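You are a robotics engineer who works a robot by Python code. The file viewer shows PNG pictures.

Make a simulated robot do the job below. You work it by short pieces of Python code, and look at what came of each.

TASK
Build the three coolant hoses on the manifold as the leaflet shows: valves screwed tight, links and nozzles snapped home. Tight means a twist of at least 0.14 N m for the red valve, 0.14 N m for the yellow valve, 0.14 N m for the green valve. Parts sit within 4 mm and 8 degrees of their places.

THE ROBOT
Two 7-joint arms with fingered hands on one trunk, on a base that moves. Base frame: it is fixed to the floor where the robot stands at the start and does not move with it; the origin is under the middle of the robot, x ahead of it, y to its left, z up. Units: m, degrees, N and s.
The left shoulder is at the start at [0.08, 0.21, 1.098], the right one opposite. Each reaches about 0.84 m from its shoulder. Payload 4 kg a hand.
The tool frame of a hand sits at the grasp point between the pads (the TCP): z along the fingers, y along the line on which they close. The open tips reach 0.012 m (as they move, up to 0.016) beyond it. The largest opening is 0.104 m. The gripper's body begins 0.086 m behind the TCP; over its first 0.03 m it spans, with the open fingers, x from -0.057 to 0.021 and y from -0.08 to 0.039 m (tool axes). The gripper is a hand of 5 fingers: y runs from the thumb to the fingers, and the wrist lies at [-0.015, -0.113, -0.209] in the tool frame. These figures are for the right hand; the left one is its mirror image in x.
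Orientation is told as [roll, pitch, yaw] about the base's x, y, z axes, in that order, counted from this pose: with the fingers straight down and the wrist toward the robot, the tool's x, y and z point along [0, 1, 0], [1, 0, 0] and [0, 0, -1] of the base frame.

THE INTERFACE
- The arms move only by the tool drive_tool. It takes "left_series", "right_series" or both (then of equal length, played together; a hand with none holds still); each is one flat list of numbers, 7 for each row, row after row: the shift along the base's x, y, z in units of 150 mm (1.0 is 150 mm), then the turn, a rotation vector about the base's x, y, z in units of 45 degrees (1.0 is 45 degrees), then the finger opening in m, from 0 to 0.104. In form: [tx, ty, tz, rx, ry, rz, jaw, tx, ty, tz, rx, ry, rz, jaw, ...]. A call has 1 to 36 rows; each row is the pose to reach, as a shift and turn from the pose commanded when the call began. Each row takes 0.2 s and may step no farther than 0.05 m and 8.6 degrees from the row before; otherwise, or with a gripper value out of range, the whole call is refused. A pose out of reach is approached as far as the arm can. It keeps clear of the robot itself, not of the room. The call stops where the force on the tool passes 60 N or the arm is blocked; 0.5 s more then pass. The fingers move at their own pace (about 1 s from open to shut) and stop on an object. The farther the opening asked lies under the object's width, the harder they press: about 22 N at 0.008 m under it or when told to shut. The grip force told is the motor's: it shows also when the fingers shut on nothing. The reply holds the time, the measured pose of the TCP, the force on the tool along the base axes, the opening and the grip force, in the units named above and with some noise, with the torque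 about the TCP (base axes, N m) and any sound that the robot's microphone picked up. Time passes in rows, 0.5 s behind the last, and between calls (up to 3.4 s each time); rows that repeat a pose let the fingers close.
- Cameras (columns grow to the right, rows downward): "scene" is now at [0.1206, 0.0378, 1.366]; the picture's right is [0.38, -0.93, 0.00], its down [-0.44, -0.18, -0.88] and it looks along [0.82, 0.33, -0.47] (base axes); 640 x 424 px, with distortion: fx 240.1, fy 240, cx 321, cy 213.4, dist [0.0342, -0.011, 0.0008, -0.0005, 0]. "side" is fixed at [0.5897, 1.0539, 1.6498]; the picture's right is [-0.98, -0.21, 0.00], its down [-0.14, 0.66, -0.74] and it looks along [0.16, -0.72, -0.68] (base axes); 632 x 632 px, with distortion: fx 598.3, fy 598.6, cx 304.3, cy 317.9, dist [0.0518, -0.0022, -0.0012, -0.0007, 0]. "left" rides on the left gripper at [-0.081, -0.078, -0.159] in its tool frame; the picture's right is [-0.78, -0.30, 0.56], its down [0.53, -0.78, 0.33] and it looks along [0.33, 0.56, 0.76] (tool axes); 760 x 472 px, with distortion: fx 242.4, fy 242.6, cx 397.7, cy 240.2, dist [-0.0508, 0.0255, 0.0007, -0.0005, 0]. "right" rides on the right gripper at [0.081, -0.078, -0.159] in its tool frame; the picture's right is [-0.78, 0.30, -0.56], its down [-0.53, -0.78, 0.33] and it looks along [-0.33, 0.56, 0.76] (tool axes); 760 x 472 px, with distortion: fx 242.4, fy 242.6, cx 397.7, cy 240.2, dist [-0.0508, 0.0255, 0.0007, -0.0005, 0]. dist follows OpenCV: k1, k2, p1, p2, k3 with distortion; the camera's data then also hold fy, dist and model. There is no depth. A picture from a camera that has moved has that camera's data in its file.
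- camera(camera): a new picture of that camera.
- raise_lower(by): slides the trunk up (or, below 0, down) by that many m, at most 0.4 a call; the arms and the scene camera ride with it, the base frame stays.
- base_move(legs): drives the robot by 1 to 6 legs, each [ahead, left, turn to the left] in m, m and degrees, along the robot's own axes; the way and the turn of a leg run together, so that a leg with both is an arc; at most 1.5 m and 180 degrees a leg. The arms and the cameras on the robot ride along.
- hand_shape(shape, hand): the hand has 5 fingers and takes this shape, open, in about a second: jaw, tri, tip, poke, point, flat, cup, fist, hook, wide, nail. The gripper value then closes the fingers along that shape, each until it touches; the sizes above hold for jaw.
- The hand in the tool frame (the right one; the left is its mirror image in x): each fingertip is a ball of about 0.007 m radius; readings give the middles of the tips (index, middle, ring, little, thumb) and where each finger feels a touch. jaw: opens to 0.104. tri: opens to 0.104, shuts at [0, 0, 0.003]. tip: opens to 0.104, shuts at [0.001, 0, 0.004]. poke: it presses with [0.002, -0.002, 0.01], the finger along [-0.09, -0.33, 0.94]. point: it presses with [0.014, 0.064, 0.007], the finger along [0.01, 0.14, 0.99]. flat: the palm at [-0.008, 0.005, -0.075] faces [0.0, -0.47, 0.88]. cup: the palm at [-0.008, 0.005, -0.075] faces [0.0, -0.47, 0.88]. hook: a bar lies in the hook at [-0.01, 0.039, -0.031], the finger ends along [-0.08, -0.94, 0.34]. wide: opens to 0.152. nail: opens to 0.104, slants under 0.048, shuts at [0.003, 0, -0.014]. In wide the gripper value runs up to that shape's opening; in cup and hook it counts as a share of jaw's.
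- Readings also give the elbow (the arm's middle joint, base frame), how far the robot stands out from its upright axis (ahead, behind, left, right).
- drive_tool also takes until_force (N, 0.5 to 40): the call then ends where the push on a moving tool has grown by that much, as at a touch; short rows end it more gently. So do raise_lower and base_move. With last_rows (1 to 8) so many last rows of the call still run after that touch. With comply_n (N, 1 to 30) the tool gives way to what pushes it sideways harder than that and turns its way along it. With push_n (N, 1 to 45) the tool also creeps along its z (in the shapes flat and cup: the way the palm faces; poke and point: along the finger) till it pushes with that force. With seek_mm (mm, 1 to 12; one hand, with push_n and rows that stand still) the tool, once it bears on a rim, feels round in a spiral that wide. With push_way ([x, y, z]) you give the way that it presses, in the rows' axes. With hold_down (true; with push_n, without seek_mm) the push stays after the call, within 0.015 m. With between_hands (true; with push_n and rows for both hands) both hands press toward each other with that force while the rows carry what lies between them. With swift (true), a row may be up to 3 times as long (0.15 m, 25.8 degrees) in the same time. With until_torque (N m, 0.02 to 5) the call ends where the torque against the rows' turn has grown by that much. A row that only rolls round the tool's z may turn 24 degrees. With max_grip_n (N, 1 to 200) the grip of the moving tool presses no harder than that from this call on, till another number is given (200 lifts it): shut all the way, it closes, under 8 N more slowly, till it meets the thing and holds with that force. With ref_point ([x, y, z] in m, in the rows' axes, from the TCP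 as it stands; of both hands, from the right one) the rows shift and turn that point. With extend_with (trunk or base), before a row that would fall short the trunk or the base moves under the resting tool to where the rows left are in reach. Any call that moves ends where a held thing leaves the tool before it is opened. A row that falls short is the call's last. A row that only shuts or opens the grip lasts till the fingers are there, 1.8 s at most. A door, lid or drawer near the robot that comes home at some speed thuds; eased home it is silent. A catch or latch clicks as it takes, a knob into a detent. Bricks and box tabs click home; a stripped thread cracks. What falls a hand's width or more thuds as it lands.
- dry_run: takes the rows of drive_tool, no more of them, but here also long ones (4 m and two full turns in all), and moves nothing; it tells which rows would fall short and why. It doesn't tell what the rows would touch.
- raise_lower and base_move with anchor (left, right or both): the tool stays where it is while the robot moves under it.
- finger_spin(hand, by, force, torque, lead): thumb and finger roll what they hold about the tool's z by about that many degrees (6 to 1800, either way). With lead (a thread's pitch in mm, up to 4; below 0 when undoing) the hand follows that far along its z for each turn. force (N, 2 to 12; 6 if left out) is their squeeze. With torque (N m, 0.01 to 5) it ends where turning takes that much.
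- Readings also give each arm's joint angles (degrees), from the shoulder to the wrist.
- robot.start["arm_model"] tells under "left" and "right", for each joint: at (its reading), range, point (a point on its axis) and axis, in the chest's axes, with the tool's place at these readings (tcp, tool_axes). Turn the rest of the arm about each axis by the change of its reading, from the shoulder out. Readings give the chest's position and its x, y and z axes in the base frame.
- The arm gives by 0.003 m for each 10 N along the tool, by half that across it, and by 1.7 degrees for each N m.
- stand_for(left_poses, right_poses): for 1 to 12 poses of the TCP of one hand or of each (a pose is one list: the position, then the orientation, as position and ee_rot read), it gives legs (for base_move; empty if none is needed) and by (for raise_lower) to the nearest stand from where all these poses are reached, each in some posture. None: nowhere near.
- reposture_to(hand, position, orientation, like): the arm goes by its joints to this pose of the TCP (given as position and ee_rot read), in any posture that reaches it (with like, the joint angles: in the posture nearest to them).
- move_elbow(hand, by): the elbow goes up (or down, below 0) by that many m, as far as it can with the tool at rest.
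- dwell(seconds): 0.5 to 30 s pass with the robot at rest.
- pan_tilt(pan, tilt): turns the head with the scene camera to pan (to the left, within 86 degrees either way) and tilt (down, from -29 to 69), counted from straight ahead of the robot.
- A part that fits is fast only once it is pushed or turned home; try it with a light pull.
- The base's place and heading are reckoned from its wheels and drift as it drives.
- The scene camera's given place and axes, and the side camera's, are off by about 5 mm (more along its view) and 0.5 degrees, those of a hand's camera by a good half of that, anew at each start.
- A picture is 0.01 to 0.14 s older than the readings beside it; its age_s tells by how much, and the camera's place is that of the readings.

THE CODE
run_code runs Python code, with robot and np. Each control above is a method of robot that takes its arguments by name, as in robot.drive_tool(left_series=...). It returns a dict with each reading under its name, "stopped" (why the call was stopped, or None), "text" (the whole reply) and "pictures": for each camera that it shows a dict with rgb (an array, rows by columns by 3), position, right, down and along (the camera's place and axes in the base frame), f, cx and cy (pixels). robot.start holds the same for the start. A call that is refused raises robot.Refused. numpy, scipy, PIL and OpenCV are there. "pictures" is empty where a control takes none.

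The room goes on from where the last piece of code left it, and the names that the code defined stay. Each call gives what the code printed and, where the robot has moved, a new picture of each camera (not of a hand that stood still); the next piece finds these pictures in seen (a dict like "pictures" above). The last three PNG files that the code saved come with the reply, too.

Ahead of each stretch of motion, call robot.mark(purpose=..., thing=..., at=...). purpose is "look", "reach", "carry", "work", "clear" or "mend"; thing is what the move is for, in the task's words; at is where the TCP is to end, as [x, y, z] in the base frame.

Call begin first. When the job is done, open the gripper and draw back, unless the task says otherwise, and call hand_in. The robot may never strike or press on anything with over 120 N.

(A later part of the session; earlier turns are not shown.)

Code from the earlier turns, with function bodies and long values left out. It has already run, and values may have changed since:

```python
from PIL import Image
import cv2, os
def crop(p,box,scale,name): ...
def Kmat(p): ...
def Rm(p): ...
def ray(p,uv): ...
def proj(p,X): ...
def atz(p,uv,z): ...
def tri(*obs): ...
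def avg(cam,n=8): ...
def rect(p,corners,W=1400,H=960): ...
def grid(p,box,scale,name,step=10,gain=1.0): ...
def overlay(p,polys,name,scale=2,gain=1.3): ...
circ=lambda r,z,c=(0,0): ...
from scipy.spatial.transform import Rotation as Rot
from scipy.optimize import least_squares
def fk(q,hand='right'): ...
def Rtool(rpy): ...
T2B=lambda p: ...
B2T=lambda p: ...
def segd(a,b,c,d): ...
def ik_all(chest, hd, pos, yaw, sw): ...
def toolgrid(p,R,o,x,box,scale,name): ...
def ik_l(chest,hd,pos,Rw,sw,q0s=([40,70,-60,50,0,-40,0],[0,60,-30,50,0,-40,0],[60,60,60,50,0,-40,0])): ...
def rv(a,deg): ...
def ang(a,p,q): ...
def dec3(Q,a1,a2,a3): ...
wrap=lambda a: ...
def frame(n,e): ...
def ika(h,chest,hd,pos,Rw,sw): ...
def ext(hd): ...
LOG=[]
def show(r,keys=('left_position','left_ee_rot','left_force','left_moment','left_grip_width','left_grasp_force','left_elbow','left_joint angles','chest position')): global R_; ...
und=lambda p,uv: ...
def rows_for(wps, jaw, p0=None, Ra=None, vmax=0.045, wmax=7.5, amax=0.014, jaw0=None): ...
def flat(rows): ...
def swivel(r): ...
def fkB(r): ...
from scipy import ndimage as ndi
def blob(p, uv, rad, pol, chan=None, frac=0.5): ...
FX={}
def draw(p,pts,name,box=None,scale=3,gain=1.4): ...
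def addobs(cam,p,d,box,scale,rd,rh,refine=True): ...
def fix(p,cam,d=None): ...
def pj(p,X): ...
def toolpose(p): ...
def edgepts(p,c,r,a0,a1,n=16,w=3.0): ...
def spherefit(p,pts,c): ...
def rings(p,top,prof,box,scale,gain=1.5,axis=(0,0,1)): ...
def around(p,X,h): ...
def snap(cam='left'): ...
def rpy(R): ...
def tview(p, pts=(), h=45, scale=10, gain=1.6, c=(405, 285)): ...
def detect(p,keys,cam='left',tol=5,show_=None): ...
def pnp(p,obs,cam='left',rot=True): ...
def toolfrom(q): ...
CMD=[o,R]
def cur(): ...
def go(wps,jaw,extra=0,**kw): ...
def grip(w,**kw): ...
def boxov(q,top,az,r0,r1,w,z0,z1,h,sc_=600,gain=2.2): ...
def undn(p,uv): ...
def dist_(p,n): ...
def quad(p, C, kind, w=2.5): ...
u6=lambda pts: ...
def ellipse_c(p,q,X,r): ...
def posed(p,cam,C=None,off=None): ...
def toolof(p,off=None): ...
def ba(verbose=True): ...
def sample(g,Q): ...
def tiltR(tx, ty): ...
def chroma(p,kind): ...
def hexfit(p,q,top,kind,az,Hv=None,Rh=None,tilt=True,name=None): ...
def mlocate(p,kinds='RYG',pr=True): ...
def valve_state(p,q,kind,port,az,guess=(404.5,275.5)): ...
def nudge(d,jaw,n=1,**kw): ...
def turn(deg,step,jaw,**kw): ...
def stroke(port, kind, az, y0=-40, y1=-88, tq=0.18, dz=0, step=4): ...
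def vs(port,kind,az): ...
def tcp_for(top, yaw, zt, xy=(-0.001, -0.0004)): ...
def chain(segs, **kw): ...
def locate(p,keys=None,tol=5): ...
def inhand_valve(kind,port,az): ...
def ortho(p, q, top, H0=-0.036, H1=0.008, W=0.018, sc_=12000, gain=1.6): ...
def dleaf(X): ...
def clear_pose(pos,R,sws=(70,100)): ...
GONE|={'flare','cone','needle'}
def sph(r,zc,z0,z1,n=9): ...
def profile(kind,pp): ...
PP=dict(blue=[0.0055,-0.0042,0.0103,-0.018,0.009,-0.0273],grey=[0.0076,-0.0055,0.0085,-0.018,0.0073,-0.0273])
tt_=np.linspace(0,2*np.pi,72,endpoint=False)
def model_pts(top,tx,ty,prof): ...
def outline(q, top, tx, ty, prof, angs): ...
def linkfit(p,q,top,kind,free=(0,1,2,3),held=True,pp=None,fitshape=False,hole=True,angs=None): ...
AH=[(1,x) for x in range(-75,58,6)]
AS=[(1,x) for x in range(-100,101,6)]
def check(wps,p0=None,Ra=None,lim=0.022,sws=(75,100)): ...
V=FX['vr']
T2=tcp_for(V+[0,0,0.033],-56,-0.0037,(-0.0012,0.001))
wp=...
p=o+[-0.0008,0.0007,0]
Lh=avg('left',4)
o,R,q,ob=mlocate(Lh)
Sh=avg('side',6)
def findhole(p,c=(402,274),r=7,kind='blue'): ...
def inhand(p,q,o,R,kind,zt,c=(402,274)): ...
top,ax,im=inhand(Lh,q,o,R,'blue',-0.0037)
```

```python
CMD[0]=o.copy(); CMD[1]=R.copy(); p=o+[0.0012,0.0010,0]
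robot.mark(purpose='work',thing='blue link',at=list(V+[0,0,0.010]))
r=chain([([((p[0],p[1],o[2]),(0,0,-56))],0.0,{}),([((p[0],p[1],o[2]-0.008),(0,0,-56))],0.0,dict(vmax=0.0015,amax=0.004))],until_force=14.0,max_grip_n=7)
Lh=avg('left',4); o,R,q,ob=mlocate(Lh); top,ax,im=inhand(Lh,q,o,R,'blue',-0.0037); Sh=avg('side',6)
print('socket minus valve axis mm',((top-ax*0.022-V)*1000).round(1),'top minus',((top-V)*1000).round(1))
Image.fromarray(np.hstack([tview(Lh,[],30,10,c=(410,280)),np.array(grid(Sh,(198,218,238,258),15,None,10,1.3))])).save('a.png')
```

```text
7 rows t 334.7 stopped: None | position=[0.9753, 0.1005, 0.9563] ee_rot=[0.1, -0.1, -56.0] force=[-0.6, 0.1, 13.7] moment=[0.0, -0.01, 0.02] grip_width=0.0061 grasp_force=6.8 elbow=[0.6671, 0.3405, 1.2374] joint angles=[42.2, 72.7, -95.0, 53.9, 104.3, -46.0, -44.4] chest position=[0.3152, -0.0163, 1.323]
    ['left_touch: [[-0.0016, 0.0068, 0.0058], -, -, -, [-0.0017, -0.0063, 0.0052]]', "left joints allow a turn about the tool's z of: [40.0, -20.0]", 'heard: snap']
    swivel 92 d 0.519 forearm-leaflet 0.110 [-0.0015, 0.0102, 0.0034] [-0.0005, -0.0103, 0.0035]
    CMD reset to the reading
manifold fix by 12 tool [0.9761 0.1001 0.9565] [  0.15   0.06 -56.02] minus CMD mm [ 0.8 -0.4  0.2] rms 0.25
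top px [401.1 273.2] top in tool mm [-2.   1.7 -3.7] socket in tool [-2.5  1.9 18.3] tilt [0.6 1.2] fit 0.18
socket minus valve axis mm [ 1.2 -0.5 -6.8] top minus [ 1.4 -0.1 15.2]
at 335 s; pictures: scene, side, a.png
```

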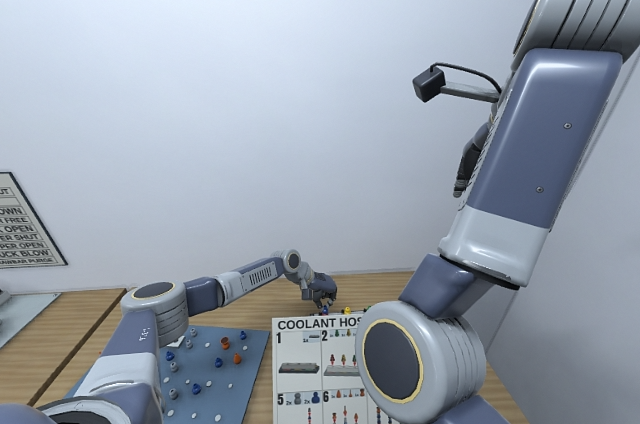

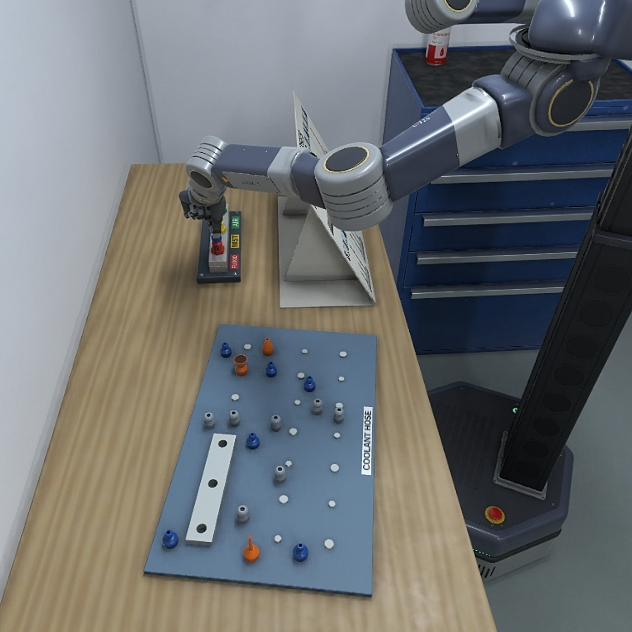

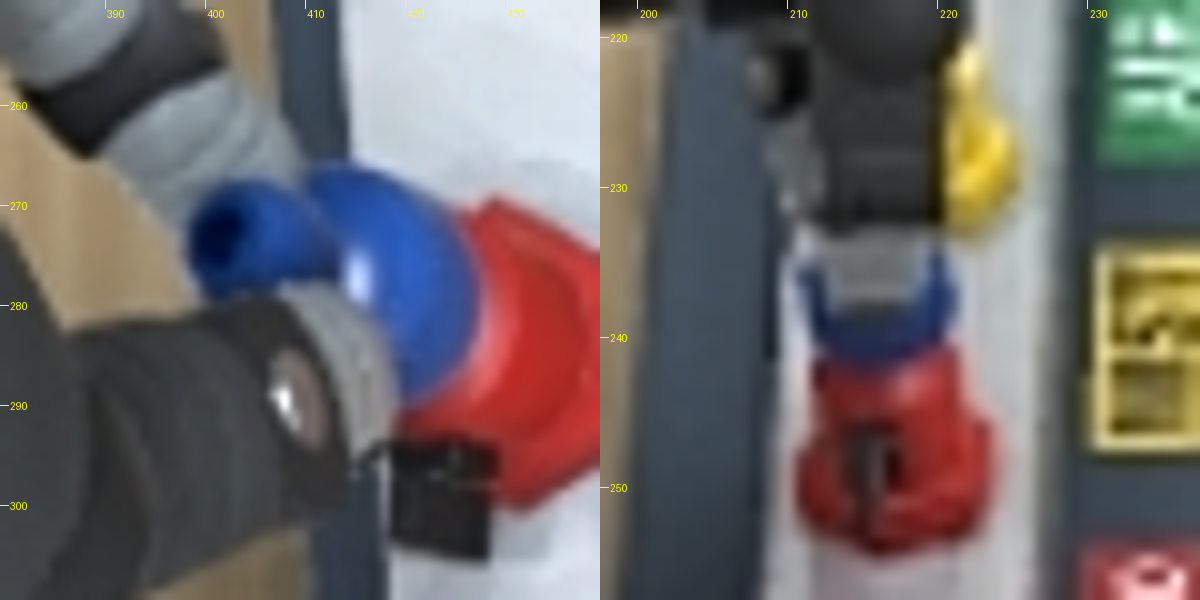

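```python
def chain(segs,**kw):
    p0,Ra=cur(); rows=[]; pa,Rb=p0.copy(),Ra.copy(); last=[0]*6
    for wps,jaw,opt in segs:
        if wps is None: rows+=[last+[jaw]]*opt.get('n',1); continue
        for x in rows_for(wps,jaw,pa,Rb,**opt):
            pos=pa+np.array(x[:3])*0.15; Rx=Rot.from_rotvec(np.array(x[3:6])*45,degrees=True).as_matrix()@Rb
            last=list((pos-p0)/0.15)+list(Rot.from_matrix(Rx@Ra.T).as_rotvec(degrees=True)/45); rows.append(last+[jaw])
        pa=np.array(wps[-1][0],float); Rb=Rtool(wps[-1][1])
    r=robot.drive_tool(left_series=flat(rows),**kw); print(len(rows),'rows',end=' '); show(r,('left_position','left_ee_rot','left_force','left_grip_width','left_grasp_force','left_joint angles')); print('   ',swivel(r),'chest z',r['chest position'][2],r['left_fingertips'][0],r['left_fingertips'][4])
    CMD[0],CMD[1]=pa,Rb
    if r['stopped']:
        CMD[0]=np.array(r['left_position']); CMD[1]=Rtool(r['left_ee_rot']); print('    CMD reset to the reading')
    return r
def show(r,keys=('left_position','left_ee_rot','left_force','left_moment','left_grip_width','left_grasp_force')):
    global R_
    R_=r; LOG.append({k:v for k,v in r.items() if k!='pictures'})
    print('t',r.get('time'),'stopped:',r['stopped'],'|',' '.join('%s=%s'%(k.replace('left_',''),r.get(k)) for k in keys))
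    known=('time','left_','right_','trunk travel','robot x','stands out','chest','head pan','left joints allow','stopped in row')
    ex=[l for l in r['text'].split('\n') if not l.startswith(known) or 'touch' in l]
    if ex: print('   ',ex)
CMD[0]=np.array([o[0],o[1],p[2]-0.008]); CMD[1]=Rtool([0,0,-56])
def stack_top(V,h,kind):
    # where the top bore of the hose on axis V is, expected h above the valve top
    p=avg('left',4); o,R,q,ob=mlocate(p); g=pj(q,V+[0,0,h])[0]; c=findhole(p,g,4,kind); b=blob(p,c,4.2 if kind=='blue' else 5.5,-1,'max'); c=c if b is None else b[0]
    o_,d=ray(q,c); s=((V-o_)[:2]@d[:2])/(d[:2]@d[:2]); top=o_+d*s
    print('bore meets the axis %.1f mm over the valve top, off by mm'%((top[2]-V[2])*1000),((top-V)[:2]*1000).round(1))
    return o,R,q,p,top
robot.mark(purpose='clear',thing='blue link',at=list(V+[0,0,0.045]))
r=chain([([((o[0],o[1],0.957),(0,0,-56))],0.03,dict(amax=0.02)),(None,0.03,{}),([((o[0],o[1],0.99),(0,0,-56))],0.034,dict(vmax=0.025))])
o,R,q,Lc,top=stack_top(V,0.017,'blue'); CMD[0]=o.copy(); CMD[1]=R.copy()
t2,tl,e,im,_=linkfit(Lc,q,top,'blue',angs=AS); print(((t2-V)*1000).round(1),np.degrees(tl).round(1),e); Image.fromarray(im).save('b.png')
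T=tcp_for(FX['g2'],-45,-0.0047,(-0.0002,-0.0004))
wp=[((0.955,0.18,1.0),(0,0,-55)),((0.87,0.40,0.985),(0,0,-48)),((T[0],T[1],0.935),(0,0,-45)),(T,(0,0,-45))]
check(wp)
robot.mark(purpose='reach',thing='grey link',at=list(T))
r=chain([(wp,0.032,dict(amax=0.012))])
Lp=avg('left',4); o,R,q,ob=locate(Lp); print('top in tool',R.T@(FX['g2']-o),'g2' in ob)
top,tl,e,im,pp=linkfit(Lp,q,FX['g2'],'grey',free=(0,1),fitshape=True,angs=AS); print(top-FX['g2'],e,np.array(pp),'in tool',R.T@(top-o)); Image.fromarray(im).save('a.png')
```

```text
5 rows t 336.2 stopped: None | position=[0.9746, 0.1012, 0.9896] ee_rot=[0.0, 0.3, -56.1] force=[0.0, 0.9, 1.4] grip_width=0.0361 grasp_force=0.0 joint angles=[43.7, 76.2, -93.9, 58.1, 103.1, -48.8, -40.1]
    swivel 93 d 0.508 forearm-leaflet 0.130 chest z 1.3225 [0.0, 0.0248, 0.0042] [-0.0003, -0.0261, 0.003]
manifold fix by 8 tool [0.975  0.1006 0.9901] [  0.08   0.37 -56.14] minus CMD mm [-1.2  0.5  0.1] rms 0.14
bore meets the axis 17.2 mm over the valve top, off by mm [0.  0.1]
[ 0.1  0.1 17.2] [-0.5  0.2] 0.2739488968131333
rows 14 least clearance (0.037, 'cam') at row 0, least joint margin 21
15 rows t 339.5 stopped: None | position=[0.8173, 0.4955, 0.8907] ee_rot=[-0.1, -0.3, -45.3] force=[0.5, 0.2, 0.2] grip_width=0.0328 grasp_force=0.1 joint angles=[82.0, 65.3, -88.7, 34.4, 114.3, -68.4, -94.2]
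    swivel 98 d 0.564 forearm-leaflet 0.364 chest z 1.3212 [0.0002, 0.0234, 0.0034] [-0.0001, -0.0238, 0.0022]
tray fix by 15 bad {'g4': 1.7} tool [0.8174 0.4945 0.8908] [ -0.15  -0.05 -45.27] minus CMD mm [ 0.3  1.3 -0.7] rms 0.39
top in tool [-0.0014  0.0003 -0.0054] True
[ 0.0006 -0.0004  0.    ] 0.11502658371842299 [ 0.0076 -0.0055  0.0084 -0.018   0.0075 -0.0276] in tool [-0.0013  0.001  -0.0054]
at 340 s; pictures: scene, left, side, b.png, a.png
```

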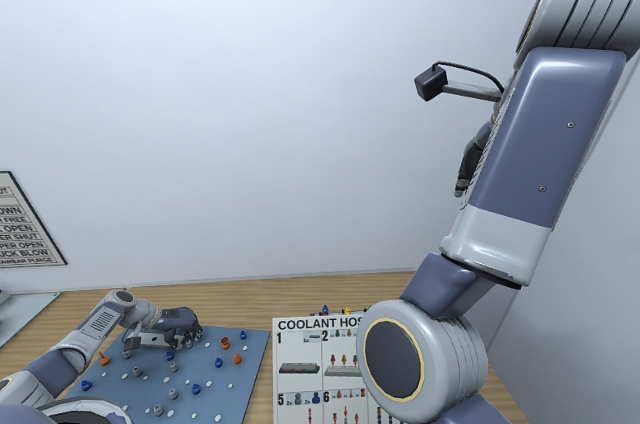

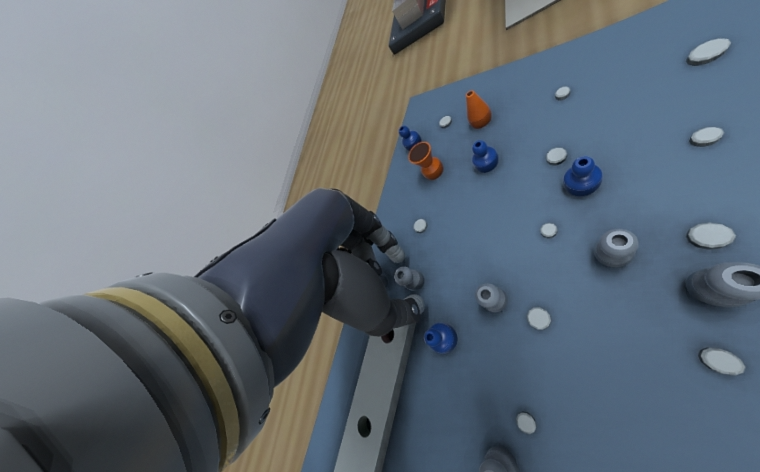

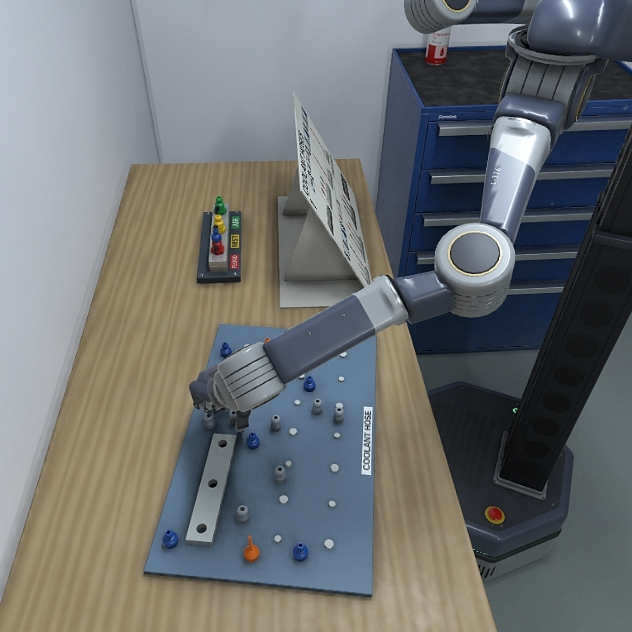

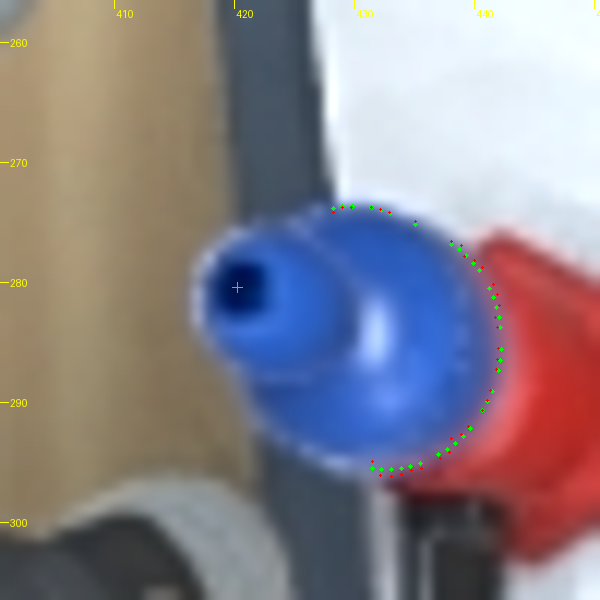

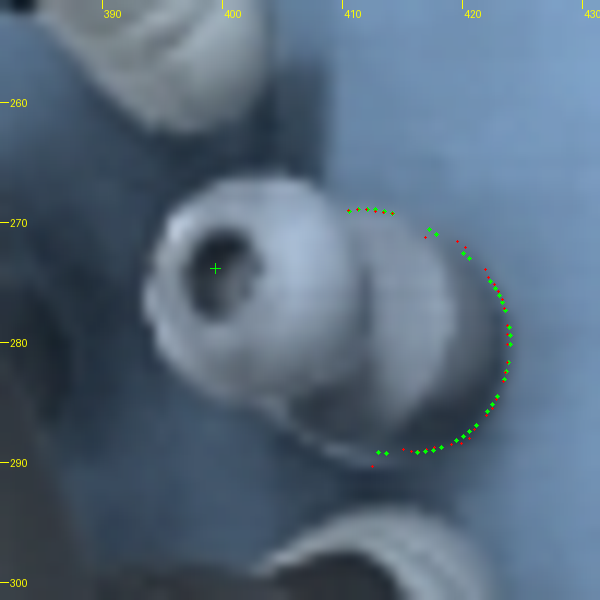

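```python
PP['grey']=[0.0076,-0.0055,0.0084,-0.018,0.0075,-0.0273]
ZT=dict(blue=-0.0037,grey=-0.0047)
def close_on(top,yaw,kind,o,R,jaw0=0.024,n=7):
    CMD[0]=o.copy(); CMD[1]=R.copy(); T=tcp_for(top,yaw,ZT[kind],(-0.0003,-0.0004))
    r=chain([([(T,(0,0,yaw))],jaw0,{}),(None,0.0,{})],max_grip_n=n); return r
def carry(V,h,kind,yaw0,via,yaw=-56,gap=0.006,name='link',Hp=0.027):
    o=CMD[0].copy(); T2=tcp_for(V+[0,0,h+Hp+gap],yaw,ZT[kind],(-0.001,0.0003))
    wp=[(o+[0,0,0.03],(0,0,yaw0))]+via+[((T2[0],T2[1],T2[2]+0.018),(0,0,yaw)),(T2,(0,0,yaw))]
    check(wp); robot.mark(purpose='carry',thing=name,at=list(V+[0,0,h+0.013]))
    return chain([(wp,0.0,dict(amax=0.011))])
def look_held(V,h,kind,zt=None,kinds='RYG'):
    p=avg('left',4); o,R,q,ob=mlocate(p,kinds); top,ax,im=inhand(p,q,o,R,kind,ZT[kind] if zt is None else zt); Sh=avg('side',5)
    print('socket minus axis mm',((top-ax*0.022-V)*1000).round(1)[:2],'top minus axis',((top-V-[0,0,h])*1000).round(1))
    qs=fix(Sh,'side'); box=around(qs,V+[0,0,h+0.008],20); im2=np.array(grid(Sh,box,15,None,10,1.3))
    uv=(pj(qs,np.array([V+[0,0,h-0.04],V+[0,0,h+0.05]]))-box[:2]+.5)*15; cv2.line(im2,tuple(uv[0].astype(int).tolist()),tuple(uv[1].astype(int).tolist()),(0,255,0),1)
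    Image.fromarray(np.hstack([im,im2])).save('a.png'); return o,R,top,ax
r=close_on(top+R@np.array([-0.0004,-0.0003,0]),-45,'grey',o,R); GONE.add('g2')
Lg=avg('left',4); o,R,q,ob=locate(Lg); top,ax,im=inhand(Lg,q,o,R,'grey',ZT['grey']); Image.fromarray(im).save('b.png')
assert abs((R.T@(top-o))[0]+0.0005)<0.002 and r['left_grip_width']>0.008
CMD[0]=o.copy(); CMD[1]=R.copy()
r=carry(V,0.0172,'grey',-45,[((0.86,0.40,0.985),(0,0,-49)),((0.955,0.17,1.02),(0,0,-56))],name='grey link')
o,R,top,ax=look_held(V,0.0172,'grey')
```

```text
2 rows t 341.4 stopped: None | position=[0.8169, 0.493, 0.8911] ee_rot=[-0.2, -0.2, -44.8] force=[-0.2, -0.6, 0.0] grip_width=0.0113 grasp_force=6.8 joint angles=[82.7, 65.3, -89.0, 36.0, 113.9, -67.8, -92.9]
    ['left_touch: [[0.0004, 0.0073, 0.0028], -, -, -, [0.0, -0.0062, 0.0018]]']
    swivel 99 d 0.561 forearm-leaflet 0.364 chest z 1.3212 [-0.0009, 0.011, 0.0037] [-0.0004, -0.0127, 0.002]
tray fix by 14 bad {'g4': 2.0} tool [0.8172 0.4923 0.8921] [ -0.13  -0.03 -44.79] minus CMD mm [-0.  -0.5  0.6] rms 0.36
top px [395.4 274.7] top in tool mm [ 2.8  2.7 -4.7] socket in tool [ 1.4  1.3 17.2] tilt [ 5.2 -0.1] fit 0.06
Traceback (most recent call last):
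  File "code71", line 20, in <module>
    assert abs((R.T@(top-o))[0]+0.0005)<0.002 and r['left_grip_width']>0.008
           ^^^^^^^^^^^^^^^^^^^^^^^^^^^^^^^^^^^^^^^^^^^^^^^^^^^^^^^^^^^^^^^^^
AssertionError
at 341 s; pictures: scene, left, side, b.png
```

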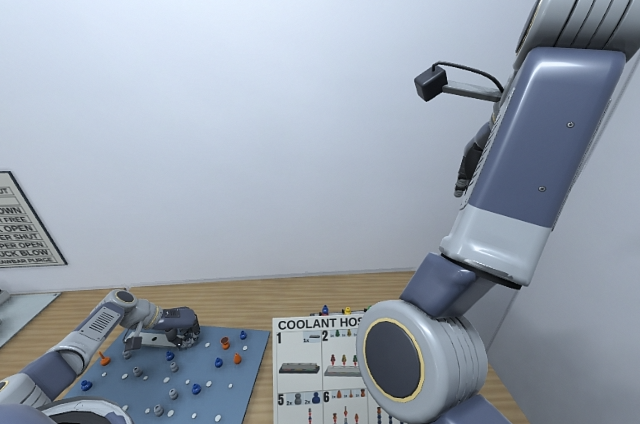

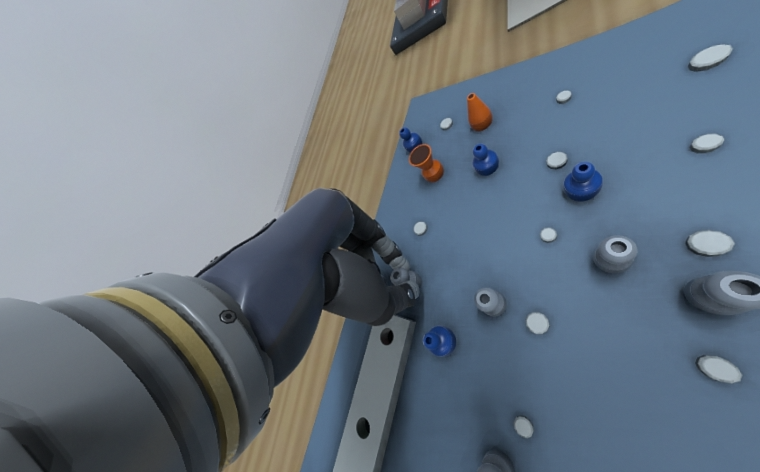

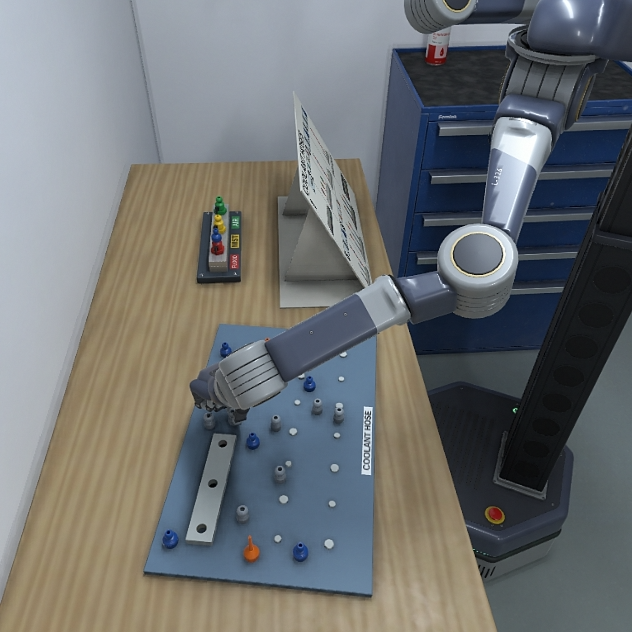

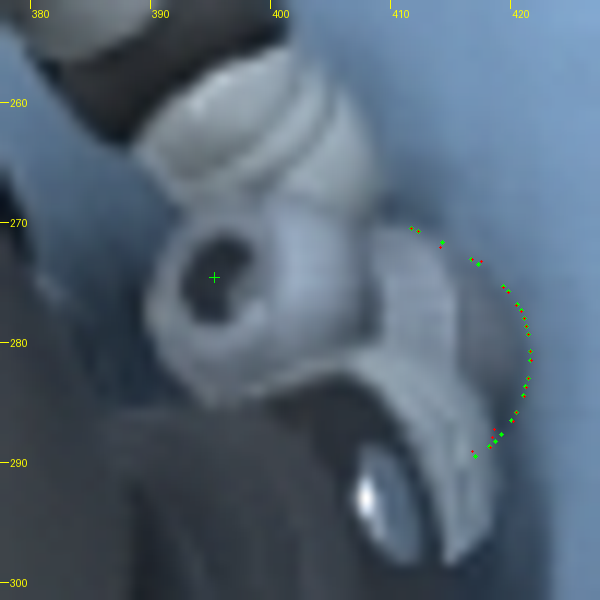

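```python
CMD[0]=o.copy(); CMD[1]=R.copy()
r=carry(V,0.0172,'grey',-45,[((0.86,0.40,0.985),(0,0,-49)),((0.955,0.17,1.02),(0,0,-56))],name='grey link',gap=0.005)
def inhand(p,q,o,R,kind,zt,c=(400,274)):
    g=atz(q,findhole(p,c,8,kind=kind),(o+R@np.array([0,0,zt]))[2])
    top,tl,e,im,_=linkfit(p,q,g,kind,angs=AH if kind=='blue' else AH[:-3]); ax=tiltR(*tl)[:,2]; bot=top-ax*0.022
    print('top px',pj(q,top)[0].round(1),'top in tool mm',(R.T@(top-o)*1000).round(1),'socket in tool',(R.T@(bot-o)*1000).round(1),'tilt',np.degrees(tl).round(1),'fit %.2f'%e)
    return top,ax,im
o,R,top,ax=look_held(V,0.0172,'grey',-0.0085)
Ch=avg('scene',8); qc=fix(Ch,'scene'); im=rings(qc,V,[(0.0172,0.0036),(top[2]-V[2],0.005),(top[2]-V[2]-0.027,0.0075)],around(qc,V+[0,0,.03],16),24,1.2); Image.fromarray(im).save('b.png')
```

```text
rows 15 least clearance (0.035, 'cam') at row 14, least joint margin 21
16 rows t 345.1 stopped: None | position=[0.9742, 0.0966, 0.9894] ee_rot=[0.3, -0.2, -55.8] force=[0.4, 0.8, 0.2] grip_width=0.0115 grasp_force=6.6 joint angles=[43.8, 76.1, -94.5, 58.8, 102.9, -47.6, -39.5]
    ['left_touch: [[0.0, 0.0065, 0.0023], -, -, -, [0.0006, -0.0063, 0.0024]]']
    swivel 92 d 0.506 forearm-leaflet 0.128 chest z 1.3252 [-0.0009, 0.011, 0.0037] [0.0012, -0.0108, 0.0023]
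manifold fix by 12 tool [0.9746 0.0976 0.9896] [  0.29  -0.07 -55.9 ] minus CMD mm [-0.2 -0.8  0.1] rms 0.19
top px [394.9 274.8] top in tool mm [ 1.3  0.8 -8.5] socket in tool [ 0.3 -0.4 13.5] tilt [ 3.7 -1. ] fit 0.16
socket minus axis mm [0.6 0.5] top minus axis [ 2.   0.1 35.9]
at 345 s; pictures: scene, left, side, a.png, b.png
```

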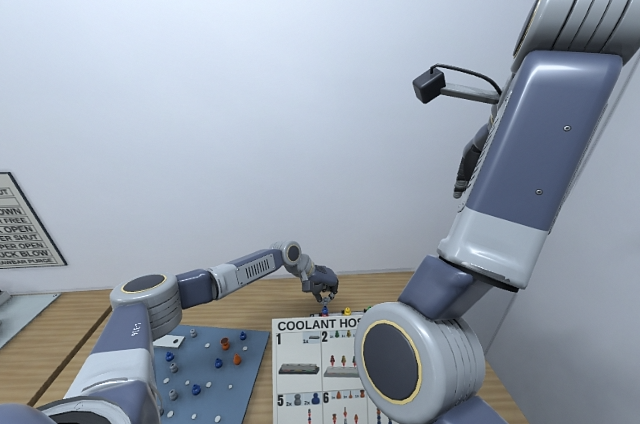

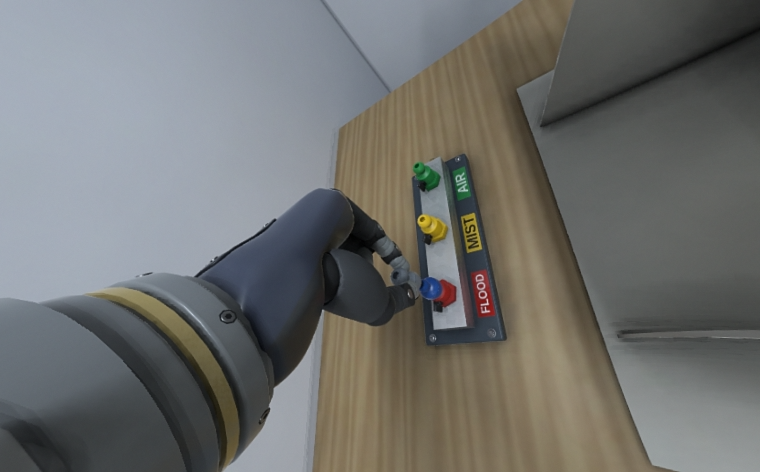

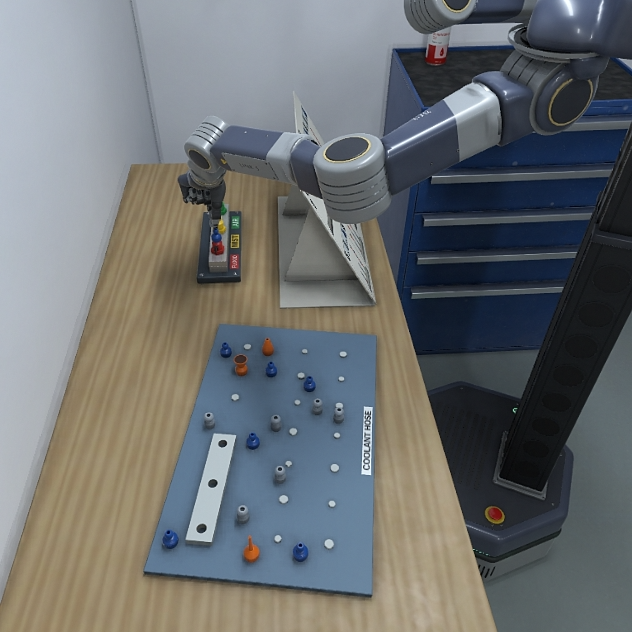

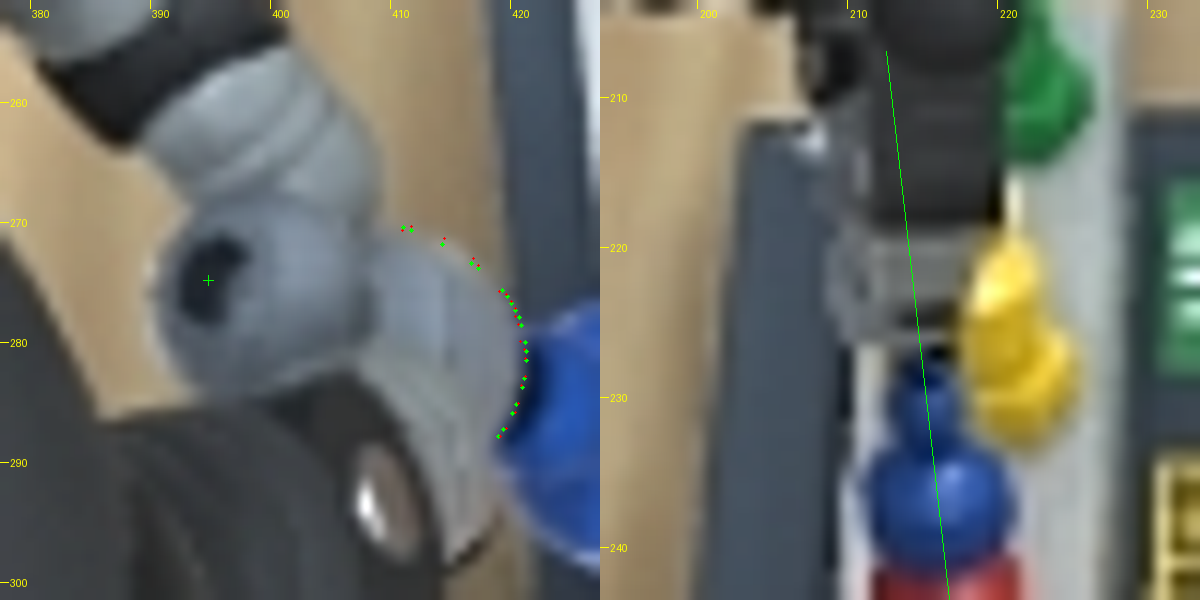

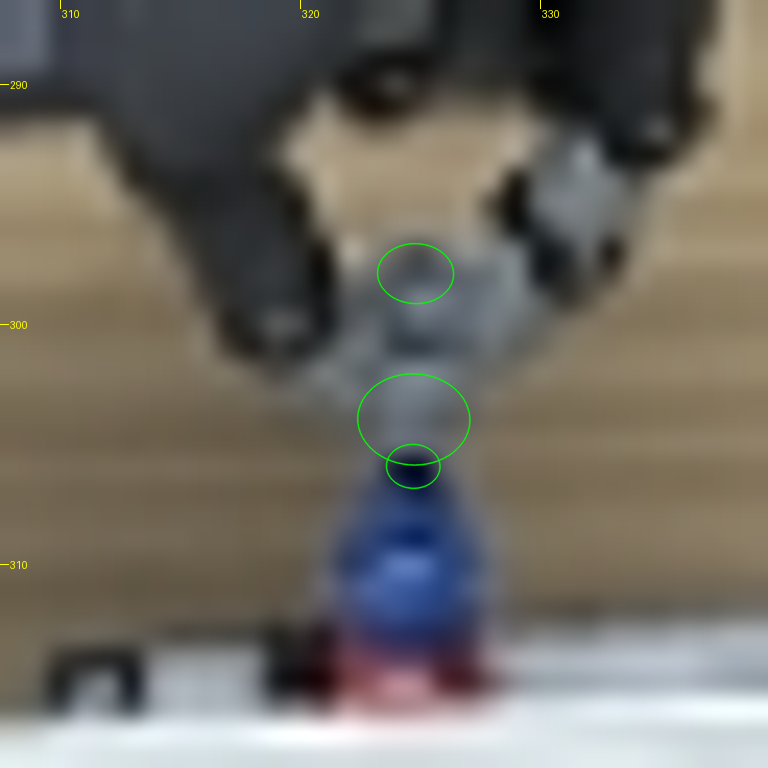

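```python
def press(o,R,d,ztouch,yaw=-56,F=14,depth=0.011,name='link',**kw):
    CMD[0]=o.copy(); CMD[1]=R.copy(); p=o+[d[0],d[1],0]
    robot.mark(purpose='work',thing=name,at=[p[0],p[1],ztouch])
    r=chain([([((p[0],p[1],o[2]-0.003),(0,0,yaw))],0.0,dict(amax=0.01)),([((p[0],p[1],ztouch+0.003),(0,0,yaw))],0.0,dict(vmax=0.004,amax=0.01)),([((p[0],p[1],ztouch-depth),(0,0,yaw))],0.0,dict(vmax=0.002,amax=0.006))],until_force=F,**kw)
    if r['stopped']:
        CMD[0]=np.array([p[0],p[1],r['left_position'][2]]); CMD[1]=Rtool([0,0,yaw])
    return r
r=press(o,R,(-0.0007,-0.0004),0.9716,name='grey link'); print(r['stopped'])
o,R,top,ax=look_held(V,0.0172,'grey',-0.0085)
```

```text
12 rows t 348.1 stopped: stopped in row 12 (left hand): the force on the tool changed by as much as was asked; the commanded pose now lies on the row's line, as far along as the tool got | position=[0.9737, 0.0968, 0.97] ee_rot=[0.2, -0.6, -55.8] force=[-1.4, 0.3, 4.2] grip_width=0.0118 grasp_force=6.9 joint angles=[43.4, 73.2, -93.8, 56.9, 101.9, -46.5, -41.5]
    ['left_touch: [[-0.0016, 0.0067, 0.0051], -, -, -, [-0.0015, -0.0079, 0.003]]', 'heard: snap']
    swivel 94 d 0.512 forearm-leaflet 0.114 chest z 1.3237 [-0.0008, 0.0099, 0.0036] [-0.0008, -0.0128, 0.0031]
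    CMD reset to the reading
stopped in row 12 (left hand): the force on the tool changed by as much as was asked; the commanded pose now lies on the row's line, as far along as the tool got
manifold fix by 12 tool [0.9741 0.0968 0.9709] [  0.25  -0.5  -55.88] minus CMD mm [ 0.2 -0.5  0.9] rms 0.29
top px [396.3 276.1] top in tool mm [ 0.5 -0.8 -8.5] socket in tool [-0.3 -1.6 13.5] tilt [ 2.4 -0.1] fit 0.26
socket minus axis mm [-1.   0.2] top minus axis [-0.1  0.1 17.2]
at 348 s; pictures: scene, left, side, a.png
```

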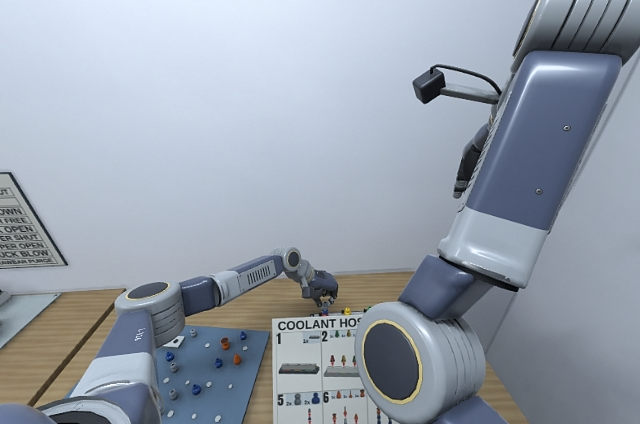

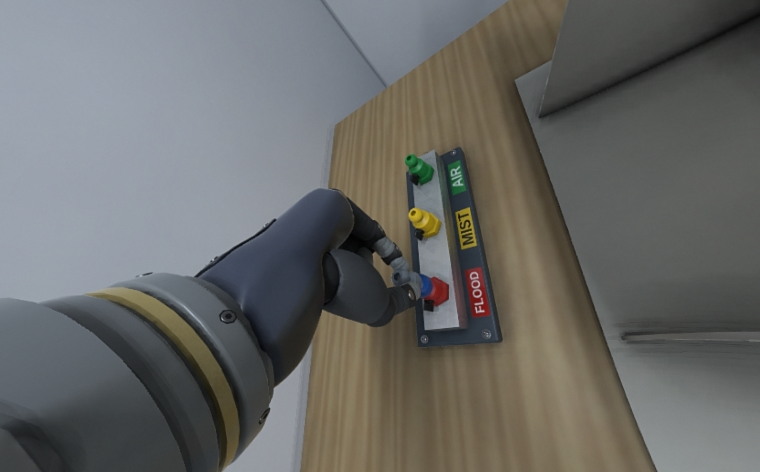

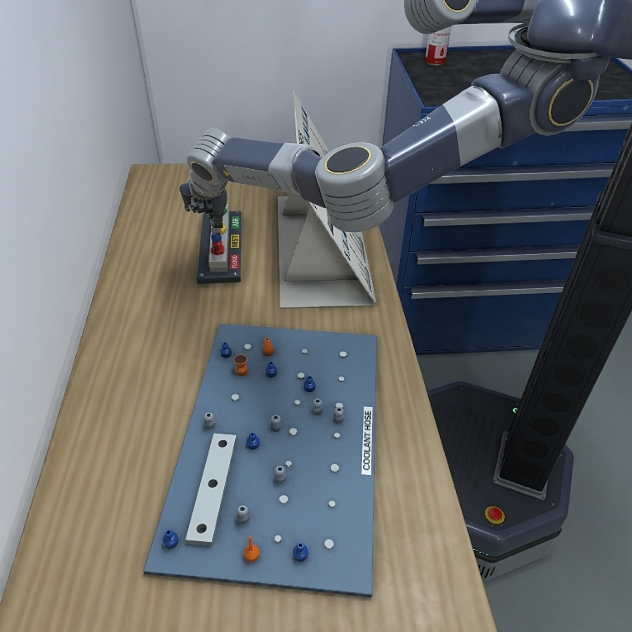

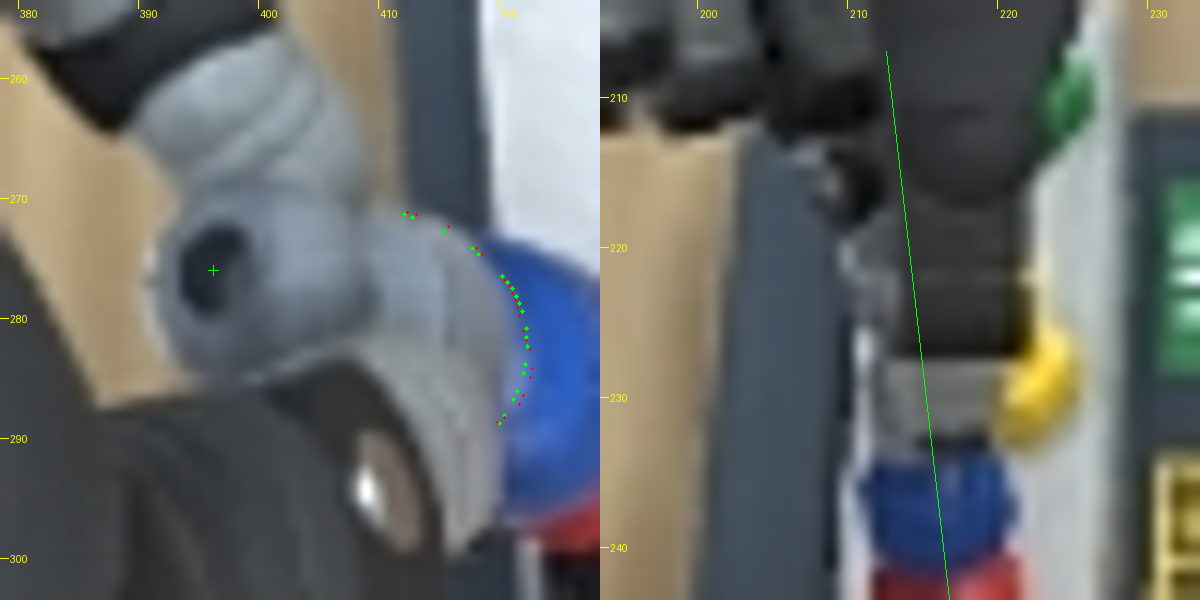

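```python
ZT['grey']=-0.008; PITCH=0.0172
def hole_edge(p,q,c,z,kind):
    # bore centre from its rim: a circle of known radius fitted to the dark-to-light edges
    rh={'blue':0.0022,'grey':0.003,'orange':0.002}[kind]; g=np.log(p['f32'].max(2).astype('f4')+15); X=atz(q,c,z)
    off=pj(q,X+rh*np.c_[np.cos(tt_[::3]),np.sin(tt_[::3]),0*tt_[::3]])-c; N=off/np.linalg.norm(off,axis=1)[:,None]; best=None
    for dx in np.arange(-2,2.01,.1):
        for dy in np.arange(-1.5,1.51,.1):
            Q=c+[dx,dy]+off; v=sample(g,np.stack([Q+N*.6,Q-N*.6])); s=np.sqrt(np.maximum(v[0]-v[1],0)+.02).sum()
            if best is None or s>best[0]: best=(s,c+[dx,dy])
    return best[1]
def linkfit2(p,q,hc,z,kind,angs,tilt=True,whole=1.0):
    a=p['f32'].astype('f4'); top=atz(q,hc,z); x=np.zeros(4); prof=profile(kind,PP[kind]); fr=[0,1,2,3] if tilt else [0,1]
    T_=lambda x:top+[x[0],x[1],0]
    for w in (2.5,1.6,1.0):
        ol=outline(q,T_(x),x[2],x[3],prof,angs); E=[]
        for u,n in ol:
            Q=u+n*np.linspace(-w,w,41)[:,None]; v=np.log(sample(a,Q[None])[0]+20); gr=np.linalg.norm(np.gradient(ndi.gaussian_filter1d(v,8/w,axis=0,mode='nearest'),axis=0),axis=1); E.append(Q[gr.argmax()])
        E=np.array(E); N=np.array([n for u,n in ol])
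        def res(y):
            z_=x.copy(); z_[fr]=y; ol=outline(q,T_(z_),z_[2],z_[3],prof,angs); r_=((np.array([u for u,n in ol])-E)*N).sum(1)
            r_=np.sign(r_)*.3*np.sqrt(np.log1p((r_/.3)**2)); return np.r_[r_,(pj(q,T_(z_))[0]-hc)*3*whole,z_[2:]/0.25*.3]
        s=least_squares(res,x[fr],x_scale=np.array([.001,.001,.03,.03])[fr]); x[fr]=s.x
    box=around(q,T_(x)-[0,0,.012],25); im=np.array(grid(q,box,12,None,10,1.6))
    for (u,n),e in zip(outline(q,T_(x),x[2],x[3],prof,angs),E):
        cv2.circle(im,tuple(int(v) for v in (u-box[:2]+.5)*12),2,(0,255,0),-1); cv2.circle(im,tuple(int(v) for v in (e-box[:2]+.5)*12),1,(255,0,0),-1)
    cv2.drawMarker(im,tuple(int(v) for v in (pj(q,T_(x))[0]-box[:2]+.5)*12),(0,255,0),cv2.MARKER_CROSS,10,1)
    return T_(x),x[2:4],float(np.median(np.abs(s.fun[:len(angs)]))),im
import re,ast
def touch_xy(r):
    m=re.findall(r'\[(-?[\d.e-]+), (-?[\d.e-]+), (-?[\d.e-]+)\]',[l for l in r['text'].split('\n') if l.startswith('left_touch')][0]); m=np.array(m,float); assert len(m)==2
    return m.mean(0)[:2]
def inhand(p,q,o,R,kind,zt,txy=None):
    hc=hole_edge(p,q,findhole(p,(399,274),8,kind),o[2]-zt,kind); z=o[2]-zt
    if txy is not None:
        zs=z+np.linspace(-.006,.006,61); cost=[(((R.T@(atz(q,hc,zz)-o))[:2]-txy)**2).sum()/.0009**2+((zz-z)/.0015)**2 for zz in zs]; z=zs[np.argmin(cost)]
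    top,tl,e,im=linkfit2(p,q,hc,z,kind,AH if kind=='blue' else AH[:-3]); ax=tiltR(*tl)[:,2]; bot=top-ax*0.022
    print('top px',hc.round(1),'top in tool mm',(R.T@(top-o)*1000).round(1),'socket in tool',(R.T@(bot-o)*1000).round(1),'tilt',np.degrees(tl).round(1),'fit %.2f'%e,'touch',None if txy is None else (txy*1000).round(1))
    return top,ax,im
def look_held(V,h,kind,txy=None,kinds='RYG'):
    p=avg('left',4); o,R,q,ob=mlocate(p,kinds); top,ax,im=inhand(p,q,o,R,kind,ZT[kind],txy); Sh=avg('side',4)
    print('socket minus axis mm',((top-ax*0.022-V)*1000).round(1)[:2],'top minus axis',((top-V-[0,0,h])*1000).round(1))
    qs=fix(Sh,'side'); box=around(qs,V+[0,0,h+0.008],20); im2=np.array(grid(Sh,box,15,None,10,1.3))
    uv=(pj(qs,np.array([V+[0,0,h-0.04],V+[0,0,h+0.05]]))-box[:2]+.5)*15; cv2.line(im2,tuple(uv[0].astype(int).tolist()),tuple(uv[1].astype(int).tolist()),(0,255,0),1)
    Image.fromarray(np.hstack([im,im2])).save('a.png'); return o,R,top,ax
def release(V,h,kind,name,yaw=-56,up=0.033,kinds='RYG'):
    p=CMD[0].copy(); z=R_['left_position'][2]
    robot.mark(purpose='clear',thing=name,at=[p[0],p[1],z+up])
    chain([([((p[0],p[1],z+0.0005),(0,0,yaw))],0.032,dict(amax=0.02)),([((p[0],p[1],z+up),(0,0,yaw))],0.032,dict(vmax=0.025,amax=0.012))])
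    pc=avg('left',4); o,R,q,ob=mlocate(pc,kinds); CMD[0]=o.copy(); CMD[1]=R.copy()
    c=hole_edge(pc,q,findhole(pc,pj(q,V+[0,0,h])[0],3,kind),V[2]+h,kind)
    o_,d=ray(q,c); s=((V-o_)[:2]@d[:2])/(d[:2]@d[:2]); top=o_+d*s
    print('bore meets the axis %.1f mm over the valve top (expected %.1f), off by mm'%((top[2]-V[2])*1000,h*1000),((top-V)[:2]*1000).round(1))
    Image.fromarray(tview(pc,[],35,8,c=(425,282))).save('c.png'); return top
def fetch(k,kind,yaw,via,name,jaw=0.032):
    T=tcp_for(FX[k],yaw,ZT[kind],(-0.0003,-0.0004)); wp=via+[((T[0],T[1],T[2]+0.04),(0,0,yaw)),(T,(0,0,yaw))]; check(wp)
    robot.mark(purpose='reach',thing=name,at=list(T)); r=chain([(wp,jaw,dict(amax=0.012))]); assert not r['stopped']
    p=avg('left',4); o,R,q,ob=locate(p); hc=hole_edge(p,q,findhole(p,pj(q,FX[k])[0],3,kind),FX[k][2],kind)
    top,tl,e,im=linkfit2(p,q,hc,FX[k][2],kind,AS,tilt=False); print('standing: minus map mm',((top-FX[k])*1000).round(1),'in tool',(R.T@(top-o)*1000).round(1),'fit %.2f'%e)
    Image.fromarray(im).save('b.png'); assert np.linalg.norm(top-FX[k])<0.002 and np.linalg.norm(o-T)<0.005
    r=close_on(top,yaw,kind,o,R); GONE.add(k); txy=touch_xy(r)
    p=avg('left',3); o,R,q,ob=locate(p); top,ax,im2=inhand(p,q,o,R,kind,ZT[kind],txy); Image.fromarray(np.hstack([im,im2])).save('b.png')
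    CMD[0]=o.copy(); CMD[1]=R.copy(); assert abs(txy[0]+0.0005)<0.0018 and ax[2]>np.cos(np.radians(7))
    return txy
CMD[0]=np.array([o[0],o[1],o[2]-0.002]); CMD[1]=Rtool([0,0,-56])
release(V,2*PITCH,'grey','grey link')
txy=fetch('b1','blue',-25,[((0.955,0.19,1.005),(0,0,-52)),((0.893,0.33,0.965),(0,0,-28))],'blue link')
r=carry(V,2*PITCH,'blue',-25,[((0.90,0.31,0.985),(0,0,-32)),((0.96,0.16,1.035),(0,0,-54))],name='blue link')
o,R,top,ax=look_held(V,2*PITCH,'blue',(txy+touch_xy(r))/2)
```

```text
4 rows t 350.0 stopped: None | position=[0.9723, 0.0987, 1.0024] ee_rot=[0.1, -0.1, -56.3] force=[0.0, 0.4, -0.1] grip_width=0.0319 grasp_force=0.0 joint angles=[44.2, 76.4, -92.2, 59.6, 101.6, -49.9, -38.9]
    swivel 95 d 0.504 forearm-leaflet 0.135 chest z 1.3241 [-0.0003, 0.0233, 0.0041] [-0.0004, -0.0238, 0.0032]
manifold fix by 8 tool [0.974  0.0976 1.0024] [  0.26  -0.13 -56.33] minus CMD mm [-0.   0.8 -0.6] rms 0.14
bore meets the axis 32.7 mm over the valve top (expected 34.4), off by mm [0.  0.1]
rows 11 least clearance (0.041, 'cam') at row 0, least joint margin 23
12 rows t 353.5 stopped: None | position=[0.8799, 0.3485, 0.8947] ee_rot=[-0.3, 0.2, -24.8] force=[0.0, -1.2, 0.8] grip_width=0.0319 grasp_force=0.1 joint angles=[82.5, 65.6, -103.5, 68.4, 93.0, -36.6, -35.6]
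    swivel 94 d 0.476 forearm-leaflet 0.228 chest z 1.3228 [-0.0003, 0.0233, 0.0041] [-0.0004, -0.0238, 0.0032]
tray fix by 6 bad {} tool [0.8794 0.3476 0.8935] [ -0.06   0.21 -24.75] minus CMD mm [0.2 0.2 1.2] rms 0.17
standing: minus map mm [ 0.3 -0.   0. ] in tool [-0.4 -0.3 -2.5] fit 0.30
2 rows t 355.2 stopped: None | position=[0.8776, 0.3481, 0.8924] ee_rot=[-0.3, 0.2, -24.8] force=[0.5, 0.4, 0.5] grip_width=0.009 grasp_force=6.6 joint angles=[82.5, 65.4, -103.6, 68.3, 92.9, -36.5, -35.6]
    ['left_touch: [[-0.0007, 0.0061, 0.0043], -, -, -, [0.0004, -0.0064, 0.0026]]']
    swivel 94 d 0.475 forearm-leaflet 0.228 chest z 1.3228 [-0.0007, 0.0105, 0.0032] [-0.0013, -0.0114, 0.003]
tray fix by 5 bad {} tool [0.879  0.3472 0.8918] [ -0.03   0.24 -24.75] minus CMD mm [-0.5 -0.3 -0.5] rms 0.19
top px [399.8 276.3] top in tool mm [-0.1 -0.2 -3.9] socket in tool [ 0.5 -0.1 18.1] tilt [-0.8 -1.4] fit 0.08 touch [-0.2 -0.1]
rows 12 least clearance (0.045, 'cam') at row 11, least joint margin 23
12 rows t 358.0 stopped: None | position=[0.9745, 0.1, 1.0071] ee_rot=[-0.1, -0.2, -55.7] force=[0.4, -0.3, 0.4] grip_width=0.0053 grasp_force=2.4 joint angles=[44.3, 76.8, -92.1, 59.8, 101.8, -50.1, -38.2]
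    ['left_touch: [[-0.0002, 0.0061, 0.0049], -, -, -, [-0.0007, -0.0075, 0.0033]]']
    swivel 95 d 0.503 forearm-leaflet 0.139 chest z 1.3256 [-0.0009, 0.0099, 0.0051] [0.0, -0.0134, 0.003]
manifold fix by 8 tool [0.9738 0.098  1.009 ] [ -0.09  -0.22 -55.94] minus CMD mm [-0.9 -0.4  0.4] rms 0.22
top px [399.6 276.5] top in tool mm [ 0.  -0.4 -4.1] socket in tool [ 0.7 -1.  17.9] tilt [-0.4 -2.1] fit 0.15 touch [-0.3 -0.4]
socket minus axis mm [-0.2  1.5] top minus axis [-0.4  0.7 33.8]
at 358 s; pictures: scene, left, side, c.png, b.png, a.png
```

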